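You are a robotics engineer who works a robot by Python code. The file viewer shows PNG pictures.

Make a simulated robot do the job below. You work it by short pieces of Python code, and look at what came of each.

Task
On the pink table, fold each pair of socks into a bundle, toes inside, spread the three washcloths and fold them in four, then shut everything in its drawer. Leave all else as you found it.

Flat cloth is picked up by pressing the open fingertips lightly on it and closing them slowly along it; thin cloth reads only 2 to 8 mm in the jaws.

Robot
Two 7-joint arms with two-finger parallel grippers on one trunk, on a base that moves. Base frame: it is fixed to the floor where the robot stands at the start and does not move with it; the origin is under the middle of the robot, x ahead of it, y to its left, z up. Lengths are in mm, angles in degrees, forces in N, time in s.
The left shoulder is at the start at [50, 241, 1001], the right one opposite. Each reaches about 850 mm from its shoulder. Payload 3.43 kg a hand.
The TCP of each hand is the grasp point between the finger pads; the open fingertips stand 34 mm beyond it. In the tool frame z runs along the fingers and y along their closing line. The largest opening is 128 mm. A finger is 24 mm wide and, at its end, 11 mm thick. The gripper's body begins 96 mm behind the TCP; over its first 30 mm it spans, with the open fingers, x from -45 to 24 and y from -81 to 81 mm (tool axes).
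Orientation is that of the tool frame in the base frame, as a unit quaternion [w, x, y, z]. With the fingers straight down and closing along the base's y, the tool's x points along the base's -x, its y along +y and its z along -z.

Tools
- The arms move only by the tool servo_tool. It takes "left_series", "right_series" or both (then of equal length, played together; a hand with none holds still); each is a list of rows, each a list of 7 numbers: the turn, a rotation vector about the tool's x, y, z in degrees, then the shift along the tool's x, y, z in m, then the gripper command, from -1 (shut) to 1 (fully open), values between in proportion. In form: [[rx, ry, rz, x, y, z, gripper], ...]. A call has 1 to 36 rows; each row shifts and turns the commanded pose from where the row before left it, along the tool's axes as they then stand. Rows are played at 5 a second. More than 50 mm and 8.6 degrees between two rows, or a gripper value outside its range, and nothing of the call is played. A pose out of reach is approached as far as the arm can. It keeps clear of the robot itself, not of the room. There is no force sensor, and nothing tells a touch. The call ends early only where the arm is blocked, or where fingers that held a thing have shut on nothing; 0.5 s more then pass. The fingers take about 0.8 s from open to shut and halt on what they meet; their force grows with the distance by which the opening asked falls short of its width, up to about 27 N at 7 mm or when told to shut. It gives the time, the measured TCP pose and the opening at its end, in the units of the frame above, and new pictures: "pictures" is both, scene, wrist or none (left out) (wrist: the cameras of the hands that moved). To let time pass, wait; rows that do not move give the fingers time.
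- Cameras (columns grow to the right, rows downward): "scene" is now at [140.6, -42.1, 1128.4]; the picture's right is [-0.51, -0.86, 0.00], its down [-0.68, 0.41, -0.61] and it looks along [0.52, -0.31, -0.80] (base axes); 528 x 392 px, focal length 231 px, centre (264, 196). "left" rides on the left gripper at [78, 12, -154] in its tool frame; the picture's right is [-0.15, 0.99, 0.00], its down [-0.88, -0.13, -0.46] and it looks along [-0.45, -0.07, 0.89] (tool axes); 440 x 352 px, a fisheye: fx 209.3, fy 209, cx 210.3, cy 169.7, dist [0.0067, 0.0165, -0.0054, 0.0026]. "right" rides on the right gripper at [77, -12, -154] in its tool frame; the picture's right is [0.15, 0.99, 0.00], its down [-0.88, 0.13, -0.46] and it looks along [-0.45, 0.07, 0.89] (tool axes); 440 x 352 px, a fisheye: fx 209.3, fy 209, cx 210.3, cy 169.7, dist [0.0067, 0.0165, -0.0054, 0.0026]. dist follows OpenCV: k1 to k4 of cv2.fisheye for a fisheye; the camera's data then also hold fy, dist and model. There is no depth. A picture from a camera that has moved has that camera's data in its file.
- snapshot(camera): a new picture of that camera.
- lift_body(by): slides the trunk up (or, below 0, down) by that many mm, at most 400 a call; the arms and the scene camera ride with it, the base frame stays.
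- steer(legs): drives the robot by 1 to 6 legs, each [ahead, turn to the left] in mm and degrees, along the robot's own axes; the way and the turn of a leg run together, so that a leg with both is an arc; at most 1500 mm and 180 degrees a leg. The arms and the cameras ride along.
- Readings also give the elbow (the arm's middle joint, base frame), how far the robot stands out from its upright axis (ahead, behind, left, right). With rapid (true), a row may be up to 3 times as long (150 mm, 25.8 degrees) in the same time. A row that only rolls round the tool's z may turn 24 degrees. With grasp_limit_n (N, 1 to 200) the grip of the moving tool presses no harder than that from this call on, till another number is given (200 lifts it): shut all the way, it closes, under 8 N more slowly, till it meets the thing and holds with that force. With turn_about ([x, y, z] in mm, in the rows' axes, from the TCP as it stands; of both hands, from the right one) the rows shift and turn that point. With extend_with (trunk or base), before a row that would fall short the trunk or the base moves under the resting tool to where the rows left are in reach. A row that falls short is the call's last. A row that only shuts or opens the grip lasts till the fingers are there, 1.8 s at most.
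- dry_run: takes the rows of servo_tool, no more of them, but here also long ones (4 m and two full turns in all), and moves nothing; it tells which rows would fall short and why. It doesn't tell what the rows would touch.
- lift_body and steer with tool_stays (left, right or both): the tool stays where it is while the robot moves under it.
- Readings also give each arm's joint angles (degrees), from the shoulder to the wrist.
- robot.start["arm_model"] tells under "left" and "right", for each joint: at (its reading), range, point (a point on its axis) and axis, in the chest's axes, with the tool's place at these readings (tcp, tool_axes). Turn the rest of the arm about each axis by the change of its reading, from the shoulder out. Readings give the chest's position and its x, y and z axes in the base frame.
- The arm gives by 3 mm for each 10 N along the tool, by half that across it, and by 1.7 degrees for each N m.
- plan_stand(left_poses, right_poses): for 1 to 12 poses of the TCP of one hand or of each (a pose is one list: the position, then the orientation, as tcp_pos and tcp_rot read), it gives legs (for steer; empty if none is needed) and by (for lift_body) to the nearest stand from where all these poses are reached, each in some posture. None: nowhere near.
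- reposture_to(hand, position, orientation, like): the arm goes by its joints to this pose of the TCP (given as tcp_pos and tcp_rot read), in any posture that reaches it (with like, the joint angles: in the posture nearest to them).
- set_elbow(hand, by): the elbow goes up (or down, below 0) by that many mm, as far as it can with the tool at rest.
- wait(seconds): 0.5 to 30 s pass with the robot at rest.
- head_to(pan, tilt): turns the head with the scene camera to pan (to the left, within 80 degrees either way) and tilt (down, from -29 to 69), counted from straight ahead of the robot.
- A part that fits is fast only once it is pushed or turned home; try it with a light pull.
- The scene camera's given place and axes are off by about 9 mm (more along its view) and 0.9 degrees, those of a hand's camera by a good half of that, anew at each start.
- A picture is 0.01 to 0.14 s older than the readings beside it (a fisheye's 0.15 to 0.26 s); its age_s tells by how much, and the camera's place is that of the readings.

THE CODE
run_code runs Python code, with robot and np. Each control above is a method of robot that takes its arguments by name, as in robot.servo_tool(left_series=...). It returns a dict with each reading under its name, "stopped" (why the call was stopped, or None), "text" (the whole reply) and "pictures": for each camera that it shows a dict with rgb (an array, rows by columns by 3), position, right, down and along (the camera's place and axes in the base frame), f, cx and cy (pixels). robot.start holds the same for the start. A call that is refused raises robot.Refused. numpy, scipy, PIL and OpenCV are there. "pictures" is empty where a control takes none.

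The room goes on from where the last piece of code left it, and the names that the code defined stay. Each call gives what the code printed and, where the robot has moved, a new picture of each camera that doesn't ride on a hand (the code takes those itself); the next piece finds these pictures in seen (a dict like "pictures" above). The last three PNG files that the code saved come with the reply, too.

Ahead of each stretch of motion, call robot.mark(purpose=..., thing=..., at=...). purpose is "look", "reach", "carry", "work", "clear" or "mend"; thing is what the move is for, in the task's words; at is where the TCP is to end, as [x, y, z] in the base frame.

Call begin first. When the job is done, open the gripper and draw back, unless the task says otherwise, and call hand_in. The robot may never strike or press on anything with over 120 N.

Request:
begin()

```text
The code runs in /workdir/runs/start0.
t: 0.0
left_tcp_pos: [515.3, 16.8, 857.3]
left_tcp_rot: [0.0, 0.0, 1.0, 0.0]
left_opening: 128.0
left_joint angles: [98.3, 8.6, -85.3, 69.3, 95.7, -98.4, 61.5]
left_elbow: [356.0, 268.0, 1048.0]
right_tcp_pos: [300.5, -322.6, 821.5]
right_tcp_rot: [0.001, 0.001, 1.0, 0.0]
right_opening: 128.0
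right_joint angles: [-7.0, 115.6, 10.0, 135.3, 109.8, -73.7, 46.4]
right_elbow: [86.0, -519.0, 1135.0]
trunk travel left (down, up): [-173.0, 228.0]
robot x, y, heading: [2.4, 1.9, -0.0]
stands out: [560.0, 280.0, 330.0, 590.0]
chest position: [-0.0, -0.0, 1001.3]
chest axes: [[1.0, 0.0, 0.0], [0.0, 1.0, 0.0], [0.0, 0.0, 1.0]]
head pan, tilt: [-30.8, 52.7]
at 0 s; pictures: scene
```

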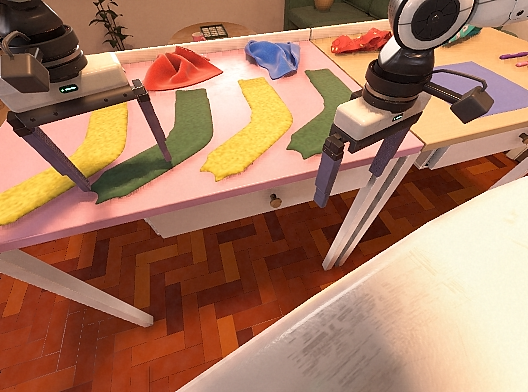

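```python
import json
from PIL import Image
s=robot.start
for k,v in s.items():
    if k!='pictures': print(k, v)
print({k:{kk:vv for kk,vv in v.items() if kk!='rgb'} for k,v in s['pictures'].items()})
def save(p,name,scale=2):
    im=Image.fromarray(np.asarray(p['rgb']).astype(np.uint8))
    im=im.resize((im.width*scale,im.height*scale),Image.LANCZOS); im.save(name)
for c in ['left','right','scene']:
    r=robot.snapshot(camera=c)
    p=r['pictures'][c]
    print({kk:vv for kk,vv in p.items() if kk!='rgb'})
    save(p,c+'.png')
```

```text
stopped None
text t: 0.0
left_tcp_pos: [515.3, 16.8, 857.3]
left_tcp_rot: [0.0, 0.0, 1.0, 0.0]
left_opening: 128.0
left_joint angles: [98.3, 8.6, -85.3, 69.3, 95.7, -98.4, 61.5]
left_elbow: [356.0, 268.0, 1048.0]
right_tcp_pos: [300.5, -322.6, 821.5]
right_tcp_rot: [0.001, 0.001, 1.0, 0.0]
right_opening: 128.0
right_joint angles: [-7.0, 115.6, 10.0, 135.3, 109.8, -73.7, 46.4]
right_elbow: [86.0, -519.0, 1135.0]
trunk travel left (down, up): [-173.0, 228.0]
robot x, y, heading: [2.4, 1.9, -0.0]
stands out: [560.0, 280.0, 330.0, 590.0]
chest position: [-0.0, -0.0, 1001.3]
chest axes: [[1.0, 0.0, 0.0], [0.0, 1.0, 0.0], [0.0, 0.0, 1.0]]
head pan, tilt: [-30.8, 52.7]
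t 0.0
left_tcp_pos [515.3, 16.8, 857.3]
left_tcp_rot [0.0, 0.0, 1.0, 0.0]
left_opening 128.0
left_joint angles [98.3, 8.6, -85.3, 69.3, 95.7, -98.4, 61.5]
left_elbow [356.0, 268.0, 1048.0]
right_tcp_pos [300.5, -322.6, 821.5]
right_tcp_rot [0.001, 0.001, 1.0, 0.0]
right_opening 128.0
right_joint angles [-7.0, 115.6, 10.0, 135.3, 109.8, -73.7, 46.4]
right_elbow [86.0, -519.0, 1135.0]
trunk travel left (down, up) [-173.0, 228.0]
robot x, y, heading [2.4, 1.9, -0.0]
stands out [560.0, 280.0, 330.0, 590.0]
chest position [-0.0, -0.0, 1001.3]
chest axes [[1.0, 0.0, 0.0], [0.0, 1.0, 0.0], [0.0, 0.0, 1.0]]
head pan, tilt [-30.8, 52.7]
arm_model {'left': {'at': [98.29, 8.59, -85.32, 69.27, 95.65, -98.38, 61.45], 'range': [[-66.0, 170.0], [-23.0, 147.0], [-147.0, 147.0], [2.0, 144.0], [-164.0, 164.0], [-115.0, 115.0], [-172.0, 172.0]], 'point': [[50.0, 176.7, 0.0], [50.0, 241.1, 0.0], [141.0, 255.0, 13.3], [356.0, 267.7, 46.2], [418.8, 194.1, 62.2], [515.3, 16.8, 92.0], [515.3, 16.8, 37.0]], 'axis': [[0.0, -1.0, 0.0], [-0.1442, 0.0, 0.9896], [-0.9785, -0.1493, -0.1426], [0.1557, -0.0806, -0.9845], [-0.473, 0.8689, -0.146], [-0.8783, -0.4781, 0.0002], [0.0001, 0.0003, 1.0]], 'slides': [False, False, False, False, False, False, False], 'tcp': [515.3, 16.8, -144.0], 'tool_axes': [[-1.0, -0.0002, 0.0001], [-0.0002, 1.0, -0.0003], [-0.0001, -0.0003, -1.0]]}, 'right': {'at': [-7.04, 115.57, 10.05, 135.3, 109.83, -73.72, 46.4], 'range': [[-66.0, 170.0], [-23.0, 147.0], [-147.0, 147.0], [2.0, 144.0], [-164.0, 164.0], [-115.0, 115.0], [-172.0, 172.0]], 'point': [[50.0, -176.8, 0.0], [50.0, -241.2, 0.0], [54.9, -325.0, 39.8], [86.3, -519.3, 133.5], [164.9, -464.3, 113.2], [300.2, -322.7, 56.2], [300.3, -322.7, 1.2]], 'axis': [[0.0, -1.0, 0.0], [-0.9925, 0.0, 0.1226], [0.0529, -0.9021, 0.4284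], [-0.0643, 0.425, 0.9029], [0.6633, 0.6941, -0.2795], [0.7231, -0.6907, 0.0008], [0.0012, 0.0001, -1.0]], 'slides': [False, False, False, False, False, False, False], 'tcp': [300.5, -322.6, -179.8], 'tool_axes': [[-1.0, 0.0016, -0.0012], [0.0016, 1.0, 0.0001], [0.0012, 0.0001, -1.0]]}}
{'scene': {'position': array([ 140.6,  -42.1, 1128.4]), 'right': array([-0.5116, -0.8592,  0.    ]), 'down': array([-0.6834,  0.4069, -0.6062]), 'along': array([ 0.5208, -0.3101, -0.7953]), 'f': 230.6, 'cx': 264.0, 'cy': 196.0, 'age_s': 0.116}, 'right': {'position': array([ 223. , -333.7,  974.3]), 'right': array([-1.456e-01,  9.894e-01,  1.000e-04]), 'down': array([0.8799, 0.1295, 0.4572]), 'along': array([ 0.4524,  0.0667, -0.8894]), 'f': 209.3, 'cx': 210.3, 'cy': 169.7, 'fy': 209.0, 'dist': array([ 0.0067,  0.0165, -0.0054,  0.0026]), 'model': 'fisheye', 'age_s': 0.226}, 'left': {'position': array([ 438.1,   28. , 1011.6]), 'right': array([ 1.454e-01,  9.894e-01, -1.000e-04]), 'down': array([ 0.8805, -0.1294,  0.456 ]), 'along': array([ 0.4511, -0.0664, -0.89  ]), 'f': 209.3, 'cx': 210.3, 'cy': 169.7, 'fy': 209.0, 'dist': array([ 0.0067,  0.0165, -0.0054,  0.0026]), 'model': 'fisheye', 'age_s': 0.196}}
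{'position': array([ 438.1,   28. , 1011.6]), 'right': array([ 1.454e-01,  9.894e-01, -1.000e-04]), 'down': array([ 0.8805, -0.1294,  0.456 ]), 'along': array([ 0.4511, -0.0664, -0.89  ]), 'f': 209.3, 'cx': 210.3, 'cy': 169.7, 'fy': 209.0, 'dist': array([ 0.0067,  0.0165, -0.0054,  0.0026]), 'model': 'fisheye', 'age_s': 0.196}
{'position': array([ 223. , -333.7,  974.3]), 'right': array([-1.456e-01,  9.894e-01,  1.000e-04]), 'down': array([0.8799, 0.1295, 0.4572]), 'along': array([ 0.4524,  0.0667, -0.8894]), 'f': 209.3, 'cx': 210.3, 'cy': 169.7, 'fy': 209.0, 'dist': array([ 0.0067,  0.0165, -0.0054,  0.0026]), 'model': 'fisheye', 'age_s': 0.226}
{'position': array([ 140.6,  -42.1, 1128.4]), 'right': array([-0.5116, -0.8592,  0.    ]), 'down': array([-0.6834,  0.4069, -0.6062]), 'along': array([ 0.5208, -0.3101, -0.7953]), 'f': 230.6, 'cx': 264.0, 'cy': 196.0, 'age_s': 0.116}
at 0 s; pictures: left.png, right.png, scene.png
```

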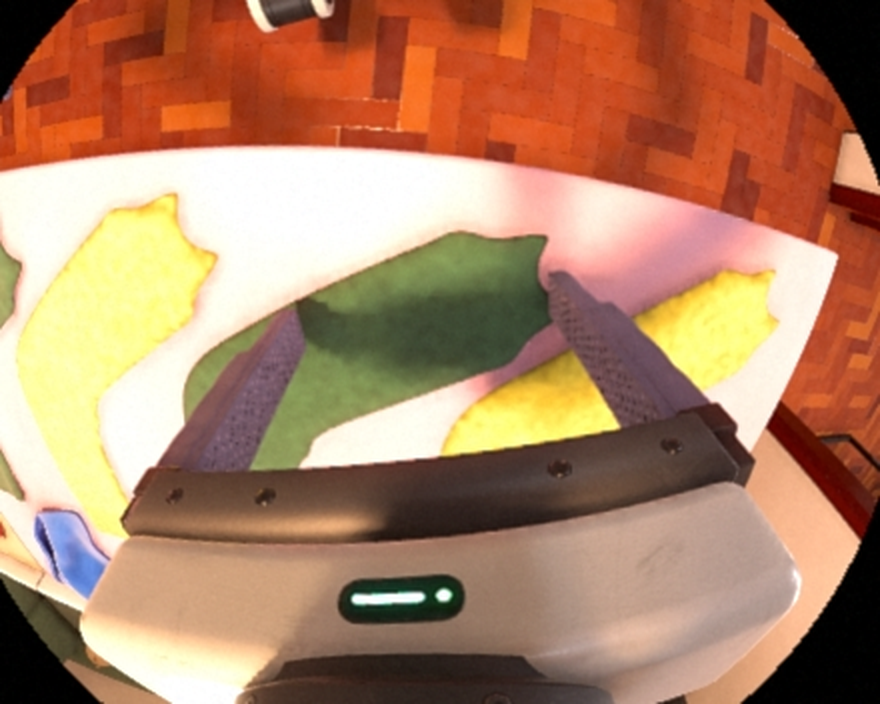

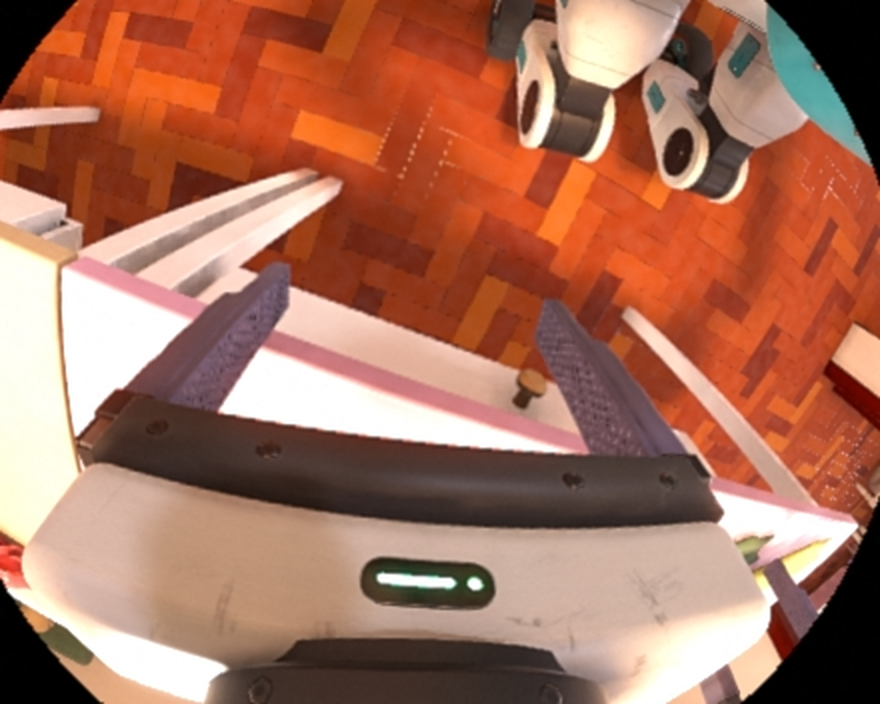

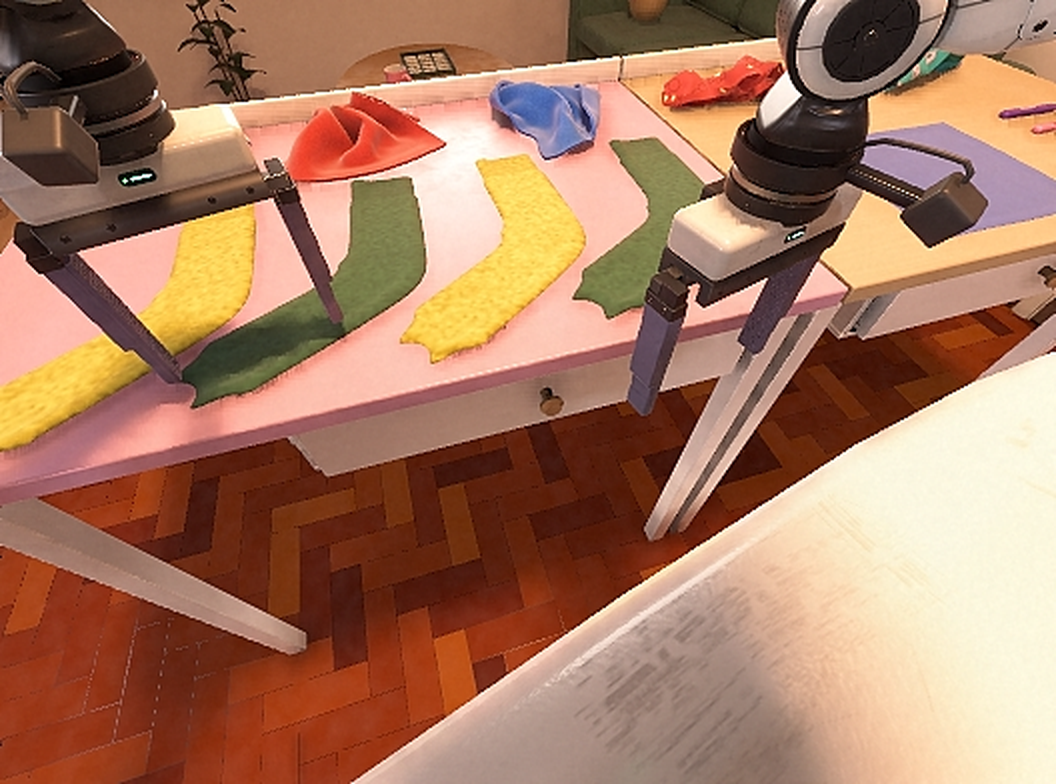

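```python
robot.mark(purpose="look", thing="pink table", at=[515,17,857])
r=robot.head_to(pan=5,tilt=42)
print(r['text'])
p=r['pictures']['scene']; P_a=p
print({kk:vv for kk,vv in p.items() if kk!='rgb'})
save(p,'scene.png',3)
```

```text
t: 1.4
left_tcp_pos: [515.2, 16.7, 857.3]
left_tcp_rot: [0.0, 0.0, 1.0, 0.0]
left_opening: 128.0
left_joint angles: [98.3, 8.6, -85.3, 69.3, 95.7, -98.4, 61.5]
left_elbow: [356.0, 268.0, 1048.0]
right_tcp_pos: [300.5, -322.6, 821.5]
right_tcp_rot: [0.001, 0.001, 1.0, 0.0]
right_opening: 128.0
right_joint angles: [-7.0, 115.6, 10.0, 135.3, 109.8, -73.7, 46.4]
right_elbow: [86.0, -519.0, 1135.0]
trunk travel left (down, up): [-173.0, 228.0]
robot x, y, heading: [2.4, 1.9, -0.0]
stands out: [560.0, 280.0, 330.0, 590.0]
chest position: [-0.0, -0.0, 1001.3]
chest axes: [[1.0, 0.0, 0.0], [0.0, 1.0, 0.0], [0.0, 0.0, 1.0]]
head pan, tilt: [5.0, 42.0]
{'position': array([ 162.7,    8. , 1144.8]), 'right': array([ 0.0866, -0.9962,  0.    ]), 'down': array([-0.6668, -0.058 , -0.743 ]), 'along': array([ 0.7402,  0.0643, -0.6693]), 'f': 230.6, 'cx': 264.0, 'cy': 196.0, 'age_s': 0.108}
at 1 s; pictures: scene, scene.png
```

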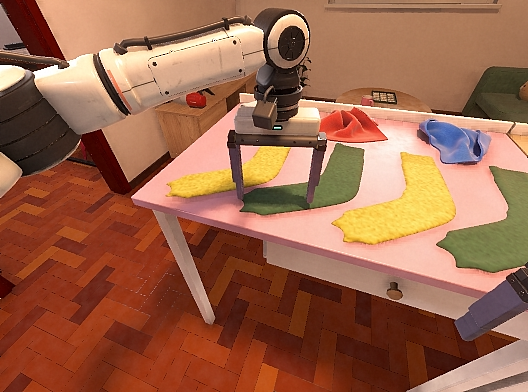

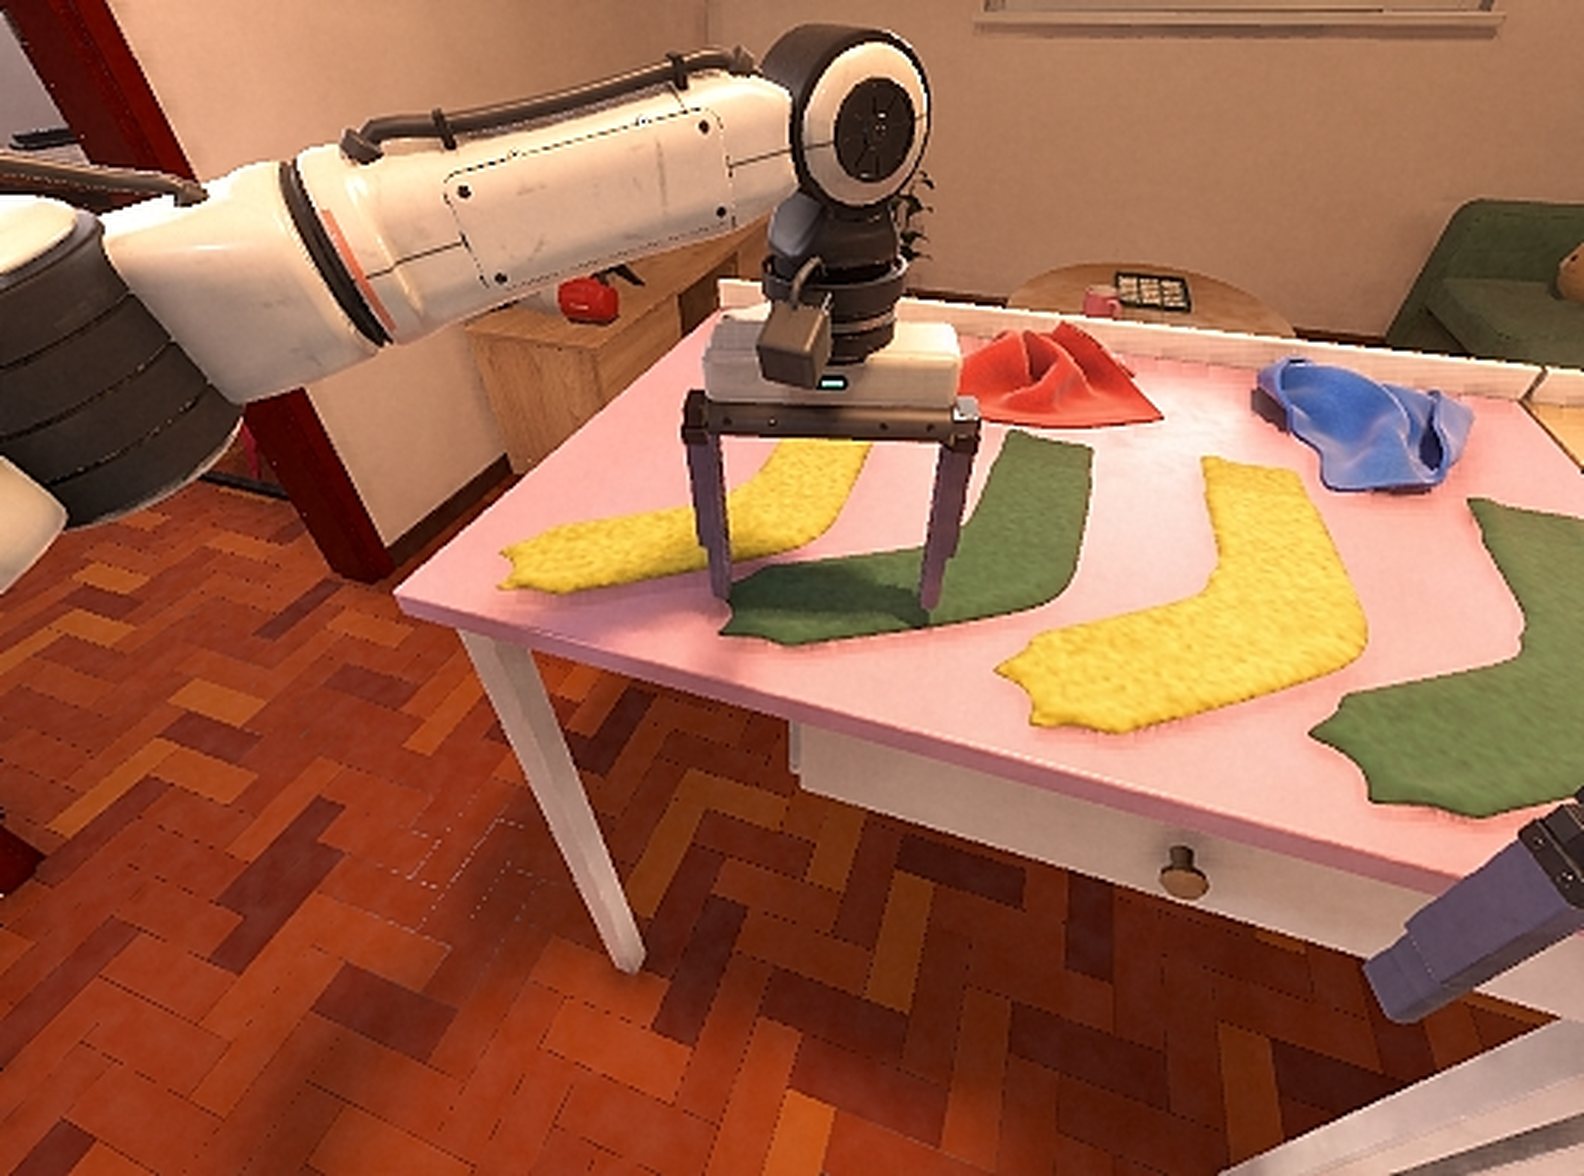

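```python
import cv2
from scipy.spatial.transform import Rotation as Rot
def ray(p,u,v):
    if p.get('model')=='fisheye':
        K=np.array([[p['f'],0,p['cx']],[0,p['fy'],p['cy']],[0,0,1]])
        x=(u-p['cx'])/p['f']; y=(v-p['cy'])/p['fy']; td=np.hypot(x,y); t=td
        k=p['dist']
        for i in range(20):
            t=t-(t*(1+k[0]*t**2+k[1]*t**4+k[2]*t**6+k[3]*t**8)-td)/(1+3*k[0]*t**2+5*k[1]*t**4+7*k[2]*t**6+9*k[3]*t**8)
        d=np.array([np.sin(t)*x/max(td,1e-9),np.sin(t)*y/max(td,1e-9),np.cos(t)])
    else:
        d=np.array([(u-p['cx'])/p['f'],(v-p['cy'])/p['f'],1.])
    w=d[0]*np.array(p['right'])+d[1]*np.array(p['down'])+d[2]*np.array(p['along'])
    return np.array(p['position'],float), w/np.linalg.norm(w)
def proj(p,X):
    X=np.asarray(X,float); d=X-np.array(p['position'])
    x=d@np.array(p['right']); y=d@np.array(p['down']); z=d@np.array(p['along'])
    if p.get('model')=='fisheye':
        r=np.hypot(x,y); t=np.arctan2(r,z); k=p['dist']
        td=t*(1+k[0]*t**2+k[1]*t**4+k[2]*t**6+k[3]*t**8)
        return np.stack([p['cx']+p['f']*td*x/np.maximum(r,1e-9),p['cy']+p['fy']*td*y/np.maximum(r,1e-9)],-1)
    return np.stack([p['cx']+p['f']*x/z,p['cy']+p['f']*y/z],-1)
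def onz(p,u,v,z):
    o,d=ray(p,u,v); return o+d*(z-o[2])/d[2]
def tri(*obs):
    A=np.zeros((3,3));b=np.zeros(3);rs=[]
    for p,u,v in obs:
        o,d=ray(p,u,v); M=np.eye(3)-np.outer(d,d);A+=M;b+=M@o;rs.append((o,d))
    X=np.linalg.solve(A,b)
    return X.round(1),[round(float(np.linalg.norm(np.cross(X-o,d))),1) for o,d in rs]
S0=robot.start['pictures']['scene'];L0=robot.start['pictures']['left'];R0=robot.start['pictures']['right']
print('FL corner',tri((P_a,396/3,595/3),(L0,836/2,254/2)))
print('green toe1',tri((P_a,720/3,633/3),(L0,547/2,237/2),(S0,193/2,406/2)))
print('yellow toe',tri((P_a,995/3,669/3),(L0,217/2,258/2),(S0,400/2,341/2)))
print('yellow toe',tri((P_a,1033/3,725/3),(L0,175/2,194/2),(S0,433/2,362/2)))
print('FR corner',tri((R0,75/2,258/2),(S0,845/2,292/2)))
print('knob',tri((R0,531/2,385/2),(S0,552/2,406/2),(P_a,1185/3,880/3)))
print('FL corner',tri((P_a,396/3,595/3),(L0,836/2,254/2),(R0,856/2,522/2)))
```

```text
FL corner (array([523.4, 342.5, 788.7]), [0.8, 0.8])
green toe1 (array([495.2,  88.5, 797.7]), [1.1, 0.9, 2.0])
yellow toe (array([478.6, -97.3, 795.8]), [3.0, 1.1, 1.9])
yellow toe (array([ 435.9, -114.4,  795. ]), [3.5, 1.6, 2.0])
FR corner (array([ 276.9, -473.2,  838.9]), [2.0, 2.0])
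knob (array([ 386.4, -222.3,  708. ]), [0.8, 3.1, 3.3])
FL corner (array([523.8, 345.1, 786. ]), [1.8, 1.6, 2.6])
at 1 s; pictures: none, as the robot has not moved
```

```python
from PIL import ImageDraw
def ortho(p,z,x0=250,x1=1150,y0=-700,y1=500,s=1.0,name=None,grid=100,frame=None):
    # picture: up = +x, left = +y
    xs=np.arange(x1,x0,-1/s); ys=np.arange(y1,y0,-1/s)
    X,Y=np.meshgrid(xs,ys,indexing='ij')
    P=np.stack([X,Y,np.full_like(X,z)],-1)
    if frame is not None: P=frame(P)
    uv=proj(p,P).astype(np.float32)
    front=((P-np.array(p['position']))@np.array(p['along']))>0
    im=cv2.remap(np.asarray(p['rgb']).astype(np.uint8),uv[...,0],uv[...,1],cv2.INTER_CUBIC)
    im[~front]=0
    I=Image.fromarray(im)
    if grid:
        d=ImageDraw.Draw(I,'RGBA')
        for x in range(int(np.ceil(x0/grid)*grid),int(x1)+1,grid):
            d.line([(0,(x1-x)*s),(I.width,(x1-x)*s)],fill=(0,0,0,70)); d.text((2,(x1-x)*s-11),str(x),fill=(0,0,255))
        for y in range(int(np.ceil(y0/grid)*grid),int(y1)+1,grid):
            d.line([((y1-y)*s,0),((y1-y)*s,I.height)],fill=(0,0,0,70)); d.text(((y1-y)*s+2,2),str(y),fill=(0,0,255))
    if name: I.save(name)
    return I
ortho(P_a,790,name='a.png');ortho(S0,790,name='b.png');ortho(L0,790,name='c.png')
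```

```text
at 1 s; pictures: a.png, b.png, c.png
```

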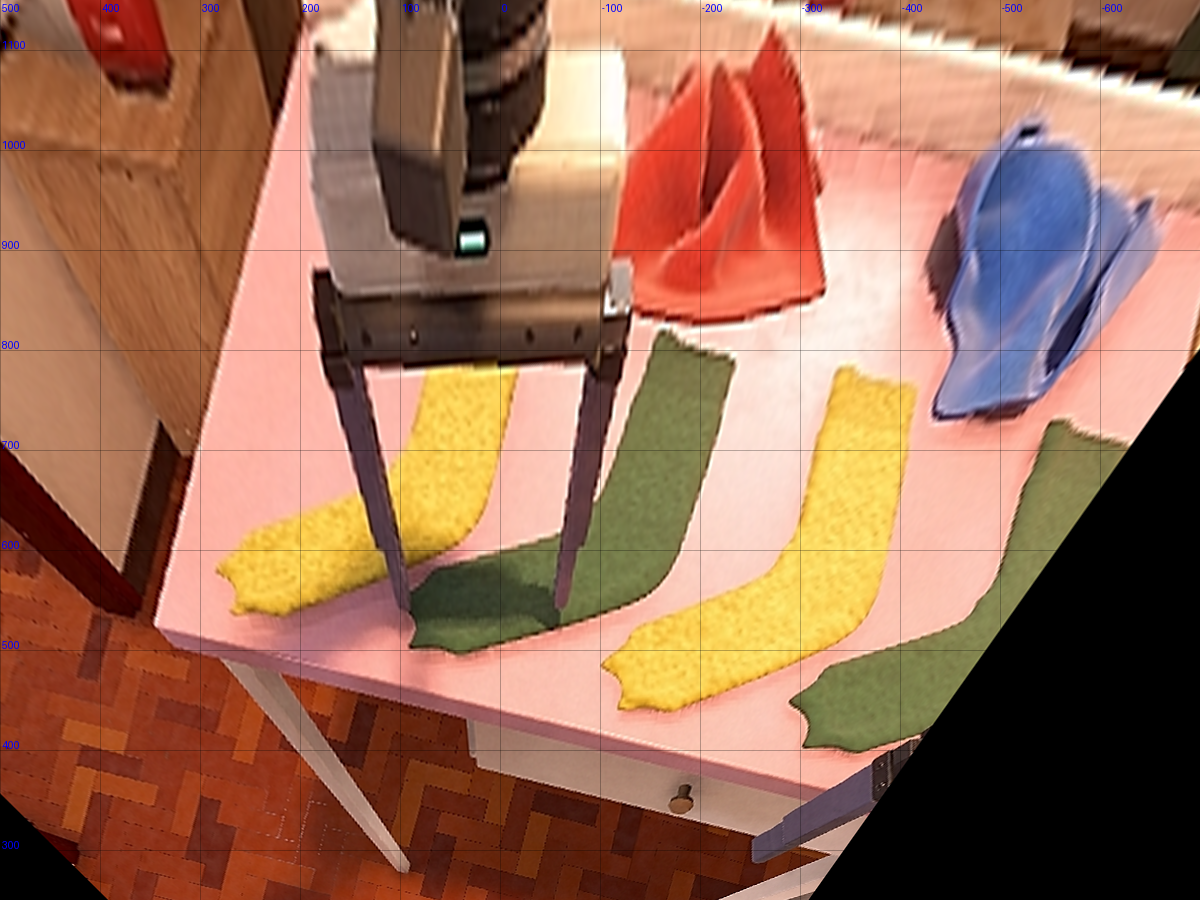

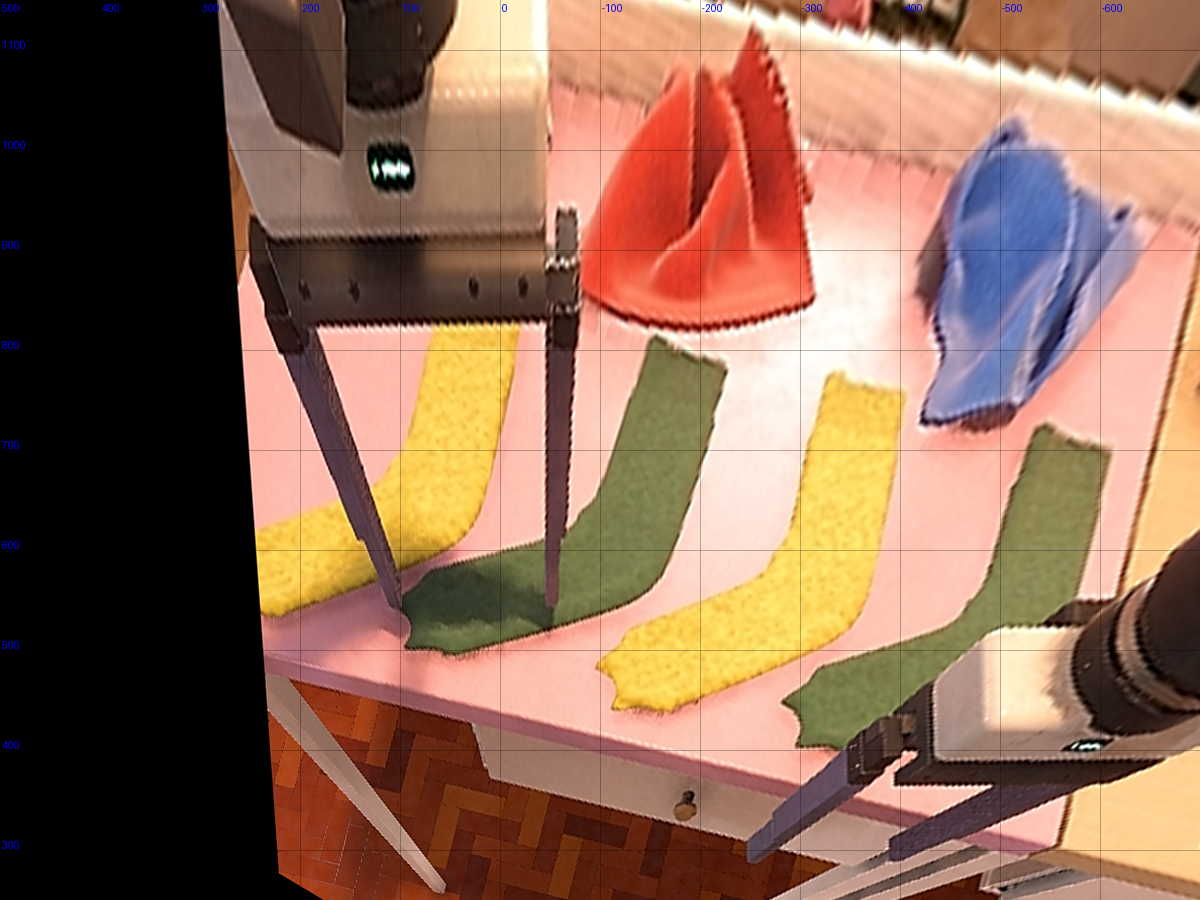

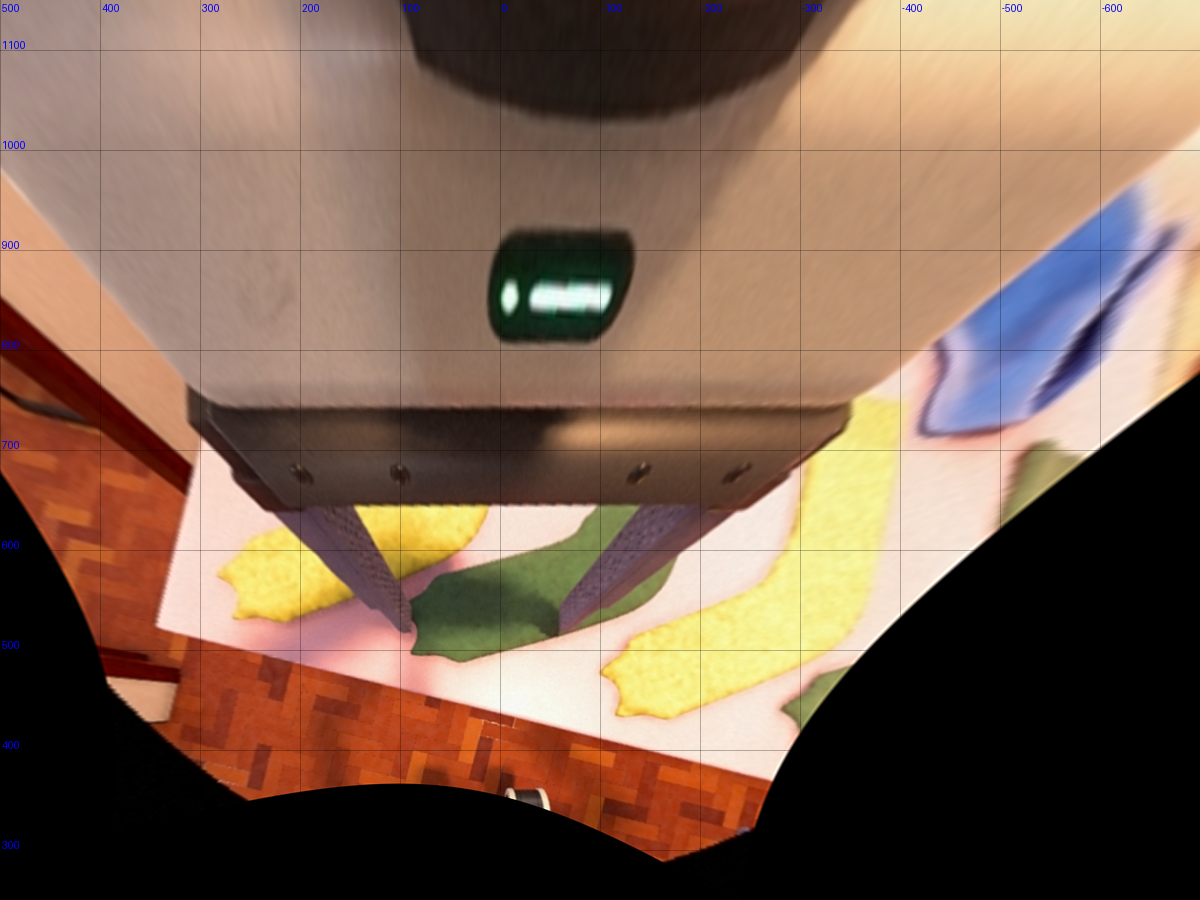

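```python
for nm,(u,v) in dict(wheelR=(590,160),wheelL=(735,200),teal1=(768,10),teal2=(800,100),teal3=(870,165)).items():
    o,d=ray(R0,u/2,v/2); print(nm,o,d.round(3),onz(R0,u/2,v/2,30).round())
print(onz(L0,270/2,30/2,30))
save(R0,'a.png',3)
im=Image.fromarray(S0['rgb']).crop((130,130,440,290)).resize((1550,800),Image.LANCZOS);im.save('b.png')
```

```text
wheelR [ 223.  -333.7  974.3] [-0.034  0.379 -0.925] [189.  54.  30.]
wheelL [ 223.  -333.7  974.3] [-0.045  0.665 -0.746] [166. 508.  30.]
teal1 [ 223.  -333.7  974.3] [-0.437  0.593 -0.676] [-388.  494.   30.]
teal2 [ 223.  -333.7  974.3] [-0.287  0.698 -0.656] [-191.  671.   30.]
teal3 [ 223.  -333.7  974.3] [-0.211  0.816 -0.538] [-147. 1100.   30.]
[ 100.62008502 -269.46286285   30.        ]
at 1 s; pictures: a.png, b.png
```

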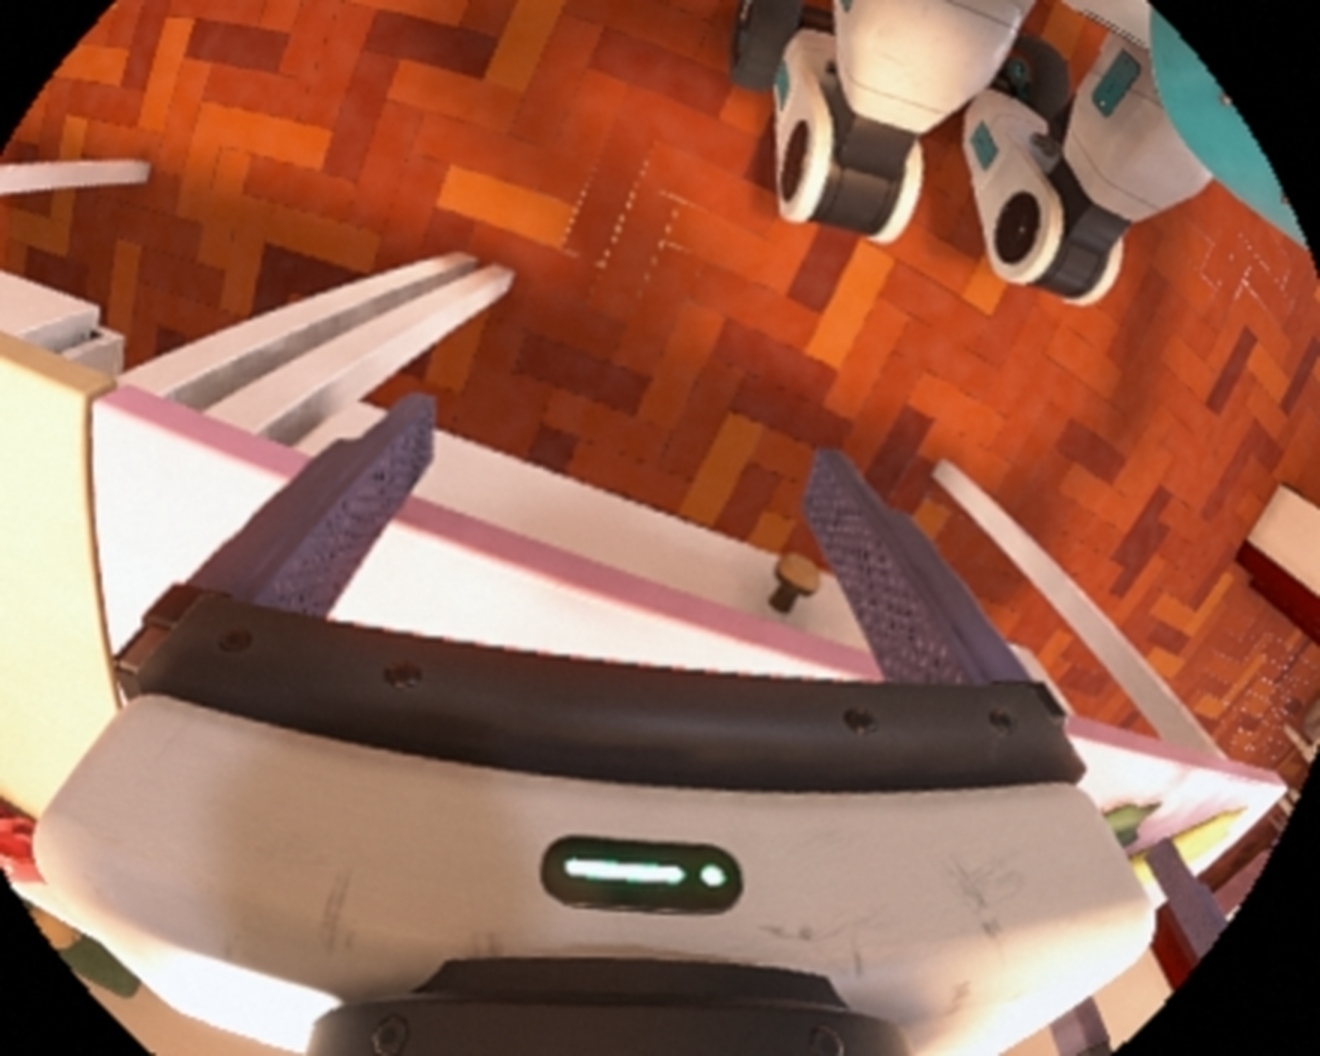

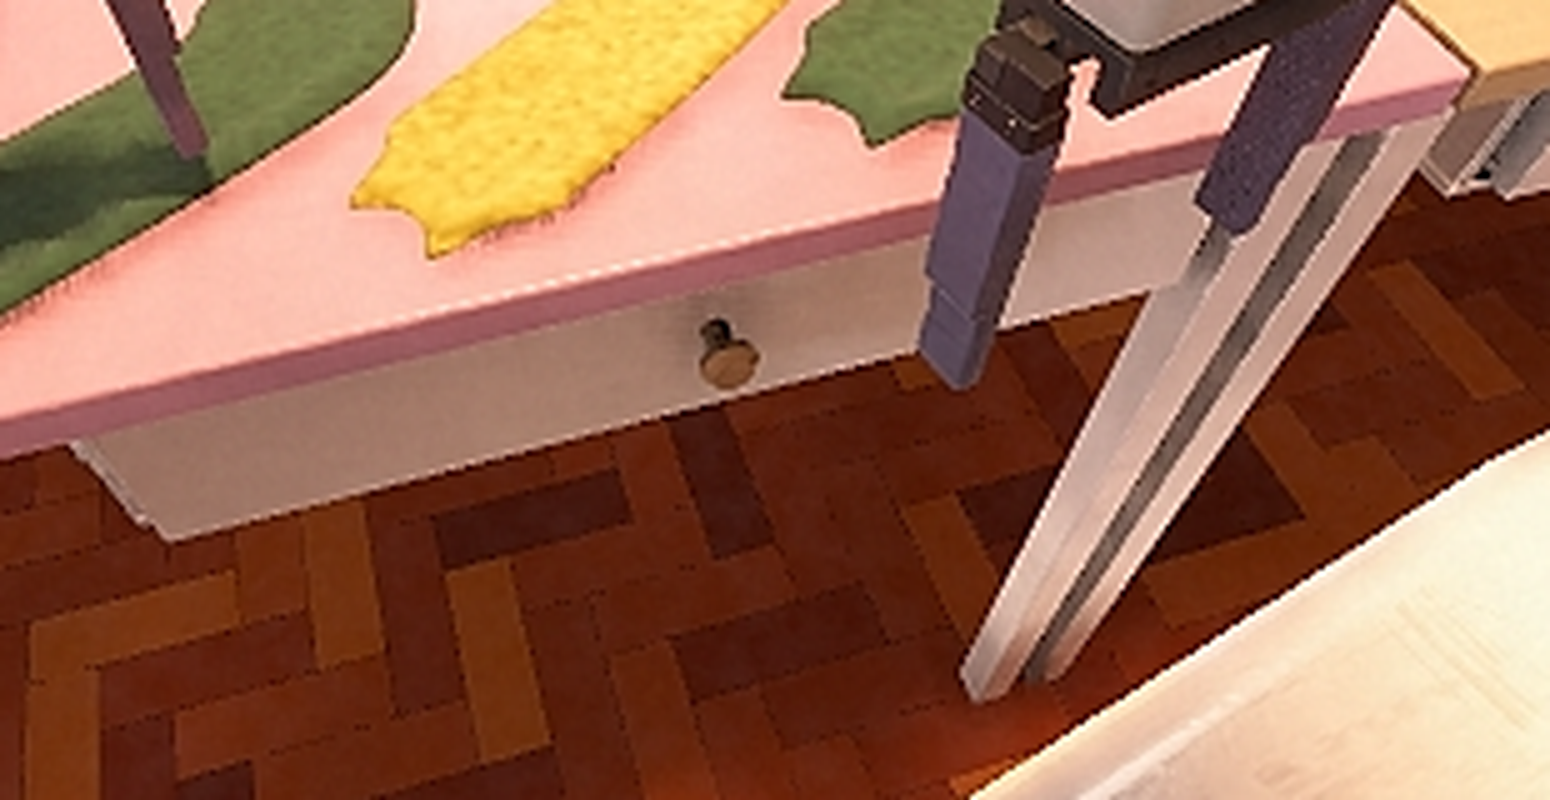

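```python
lib = r'''
import numpy as np, cv2
from scipy.spatial.transform import Rotation as Rot, Slerp
from scipy.optimize import least_squares
AM=robot.start['arm_model']
def fk(hand,q,elbow=False):
    m=AM[hand]; R=np.eye(3); t=np.zeros(3); pts=[]
    for i in range(7):
        a=np.array(m['axis'][i]);a=a/np.linalg.norm(a);p=np.array(m['point'][i])
        pts.append(R@p+t)
        Ri=Rot.from_rotvec(a*np.radians(q[i]-m['at'][i])).as_matrix()
        t=R@(p-Ri@p)+t; R=R@Ri
    A=np.array(m['tool_axes']).T
    if elbow: return R@np.array(m['tcp'])+t, R@A, pts
    return R@np.array(m['tcp'])+t, R@A
def ik(hand,pos,R,q0=None,tries=4):
    m=AM[hand]; lo=np.array(m['range'])[:,0]+3.; hi=np.array(m['range'])[:,1]-3.
    best=None; rng=np.random.default_rng(0)
    for k in range(tries):
        qs=np.array(q0 if (q0 is not None and k==0) else m['at'],float)
        if k>0: qs=qs+rng.normal(0,35,7)
        qs=np.clip(qs,lo+1,hi-1)
        def f(q):
            p,Rr=fk(hand,q)
            return np.r_[p-pos,300*Rot.from_matrix(Rr@R.T).as_rotvec(),0.01*(q-qs)]
        s=least_squares(f,qs,bounds=(lo,hi),max_nfev=60)
        e=np.linalg.norm(s.fun[:6])
        if best is None or e<best[0]: best=(e,s.x)
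        if e<0.5: break
    return best
def Rdown(yaw=0,tilt=0,tdir=None):
    """fingers down; yaw about z (0: closing along y, camera toward -x). tilt: fingers lean toward direction tdir (deg; default yaw)"""
    R=Rot.from_euler('z',yaw,degrees=True).as_matrix()@np.diag([-1.,1,-1])
    if tilt:
        d=np.radians(yaw if tdir is None else tdir)
        ax=np.array([np.sin(d),-np.cos(d),0])
        R=Rot.from_rotvec(ax*np.radians(tilt)).as_matrix()@R
    return R
'''
open('lib1.py','w').write(lib); exec(lib)
print(Rdown(0,30).round(2))
m=AM['right']; P=np.array(m['point']); print(np.linalg.norm(P[3]-P[1]),np.linalg.norm(P[5]-P[3]))
def test(hand,u,v,h,yaw,tilt,tdir,edge,chest,v0=25):
    R=Rdown(yaw,tilt,tdir); tip=np.array([edge+u,v-v0,790+h-chest]); 
    e,q=ik(hand,tip-34*R[:,2],R); return round(e,1),q.round()
for edge,chest in [(210,1101),(210,1151),(240,1101)]:
    print(edge,chest)
    print(' R y1 cuff',test('right',330,215,0,90,25,90,edge,chest),test('right',330,215,0,45,20,45,edge,chest))
    print(' L y1 toe',test('left',70,370,0,45,0,0,edge,chest))
    print(' L g2 toe',test('left',60,-190,0,45,0,0,edge,chest))
    print(' R g2 cuff',test('right',340,-420,0,90,0,0,edge,chest))
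    print(' R far',test('right',520,-350,0,0,30,0,edge,chest),test('right',560,0,0,20,40,20,edge,chest))
    print(' R near',test('right',30,-130,0,0,0,0,edge,chest),test('right',300,-130,300,0,0,0,edge,chest),test('right',300,-130,300,0,45,0,edge,chest))
```

```text
[[-0.87  0.    0.5 ]
 [ 0.    1.    0.  ]
 [-0.5   0.   -0.87]]
310.61157415653395 300.6327660119568
210 1101
 R y1 cuff (np.float64(0.0), array([ 73., -15., -67.,  40.,  75., -75., -42.])) (np.float64(0.0), array([ 73., -16., -73.,  53.,  57., -77.,  20.]))
 L y1 toe (np.float64(0.0), array([ 87.,  91., -97., 138.,  83., -83.,  93.]))
 L g2 toe (np.float64(28.4), array([ 79., -20., -90.,  84.,  80., -89., 149.]))
 R g2 cuff (np.float64(0.0), array([-63., 144.,  18.,  63., 142., -59., -93.]))
 R far (np.float64(0.0), array([ 66.,  35., -53.,  52.,  55., -66.,  10.])) (np.float64(0.0), array([ 72.,   2., -68.,  39.,  51., -50.,  18.]))
 R near (np.float64(22.8), array([  52.,   40.,  -64.,  141.,   74., -112.,   92.])) (np.float64(0.0), array([ 118.,   23.,  -88.,   65.,  110., -112.,   47.])) (np.float64(0.0), array([-25., 144.,  54., 121.,  93., -61.,  79.]))
210 1151
 R y1 cuff (np.float64(0.0), array([ 69., -17., -68.,  34.,  74., -70., -46.])) (np.float64(0.0), array([ 68., -17., -75.,  49.,  54., -72.,  19.]))
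 L y1 toe (np.float64(0.0), array([  81.,   89., -102.,  135.,   74.,  -75.,   94.]))
 L g2 toe (np.float64(26.6), array([ 68., -20., -90.,  82.,  68., -91., 146.]))
 R g2 cuff (np.float64(0.0), array([ 64.,  49., -59.,  60.,  70., -91., -83.]))
 R far (np.float64(0.0), array([ 64.,  33., -55.,  47.,  57., -59.,   9.])) (np.float64(0.0), array([ 69.,  -1., -70.,  31.,  53., -43.,  15.]))
 R near (np.float64(11.2), array([  36.,   41.,  -62.,  141.,   57., -112.,   84.])) (np.float64(0.0), array([ 108.,   26.,  -79.,   74.,  101., -112.,   51.])) (np.float64(0.0), array([-30., 144.,  52., 126.,  83., -59.,  88.]))
240 1101
 R y1 cuff (np.float64(5.5), array([ 83., -20., -90.,  23., 104., -68., -52.])) (np.float64(0.0), array([ 76., -20., -73.,  40.,  60., -74.,  13.]))
 L y1 toe (np.float64(0.0), array([ 87.,  86., -96., 132.,  84., -83.,  92.]))
 L g2 toe (np.float64(25.2), array([ 81., -20., -90.,  79.,  81., -89., 144.]))
 R g2 cuff (np.float64(0.0), array([ 73.,  43., -62.,  50.,  70., -95., -87.]))
 R far (np.float64(0.0), array([ 72.,  27., -53.,  34.,  57., -62.,   2.])) (np.float64(4.6), array([ 79., -11., -70.,   8.,  68., -41.,  -2.]))
 R near (np.float64(1.3), array([  50.,   42.,  -61.,  141.,   72., -112.,   88.])) (np.float64(0.0), array([ 118.,   18.,  -90.,   54.,  108., -112.,   40.])) (np.float64(0.0), array([-31., 144.,  57., 115.,  90., -63.,  76.]))
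at 1 s; pictures: none, as the robot has not moved
```

```python
robot.mark(purpose="reach", thing="socks on the pink table", at=[707,-133,1007])
r=robot.lift_body(by=150); print(r['stopped'])
r=robot.steer(legs=[[203,-14]]); print(r['text'])
r=robot.head_to(pan=0,tilt=52)
p=r['pictures']['scene']; P_b=p
print({kk:vv for kk,vv in p.items() if kk!='rgb'})
save(p,'scene.png',3)
L1=robot.snapshot(camera='left')['pictures']['left'];R1=robot.snapshot(camera='right')['pictures']['right']
save(L1,'left.png');save(R1,'right.png')
ST=r
```

```text
None
t: 5.7
left_tcp_pos: [705.7, -133.0, 1006.9]
left_tcp_rot: [0.0, 0.122, 0.993, 0.0]
left_opening: 128.0
left_joint angles: [98.3, 8.5, -85.4, 69.1, 95.6, -98.3, 61.4]
left_elbow: [611.0, 149.0, 1197.0]
right_tcp_pos: [415.3, -410.0, 971.1]
right_tcp_rot: [0.001, 0.123, 0.992, 0.0]
right_opening: 128.0
right_joint angles: [-7.2, 115.6, 10.1, 135.3, 109.8, -73.7, 46.5]
right_elbow: [160.0, -549.0, 1285.0]
trunk travel left (down, up): [-323.0, 79.0]
robot x, y, heading: [205.1, -23.9, -13.9]
stands out: [560.0, 280.0, 330.0, 590.0]
chest position: [201.5, -24.5, 1151.3]
chest axes: [[0.9704, -0.2414, -0.0003], [0.2414, 0.9704, 0.0], [0.0002, -0.0001, 1.0]]
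head pan, tilt: [5.0, 42.0]
{'position': array([ 350.3,  -61.6, 1279.5]), 'right': array([-0.2417, -0.9703,  0.    ]), 'down': array([-0.7637,  0.1902, -0.6169]), 'along': array([ 0.5986, -0.1491, -0.787 ]), 'f': 230.6, 'cx': 264.0, 'cy': 196.0, 'age_s': 0.134}
at 7 s; pictures: scene, scene.png, left.png, right.png
```

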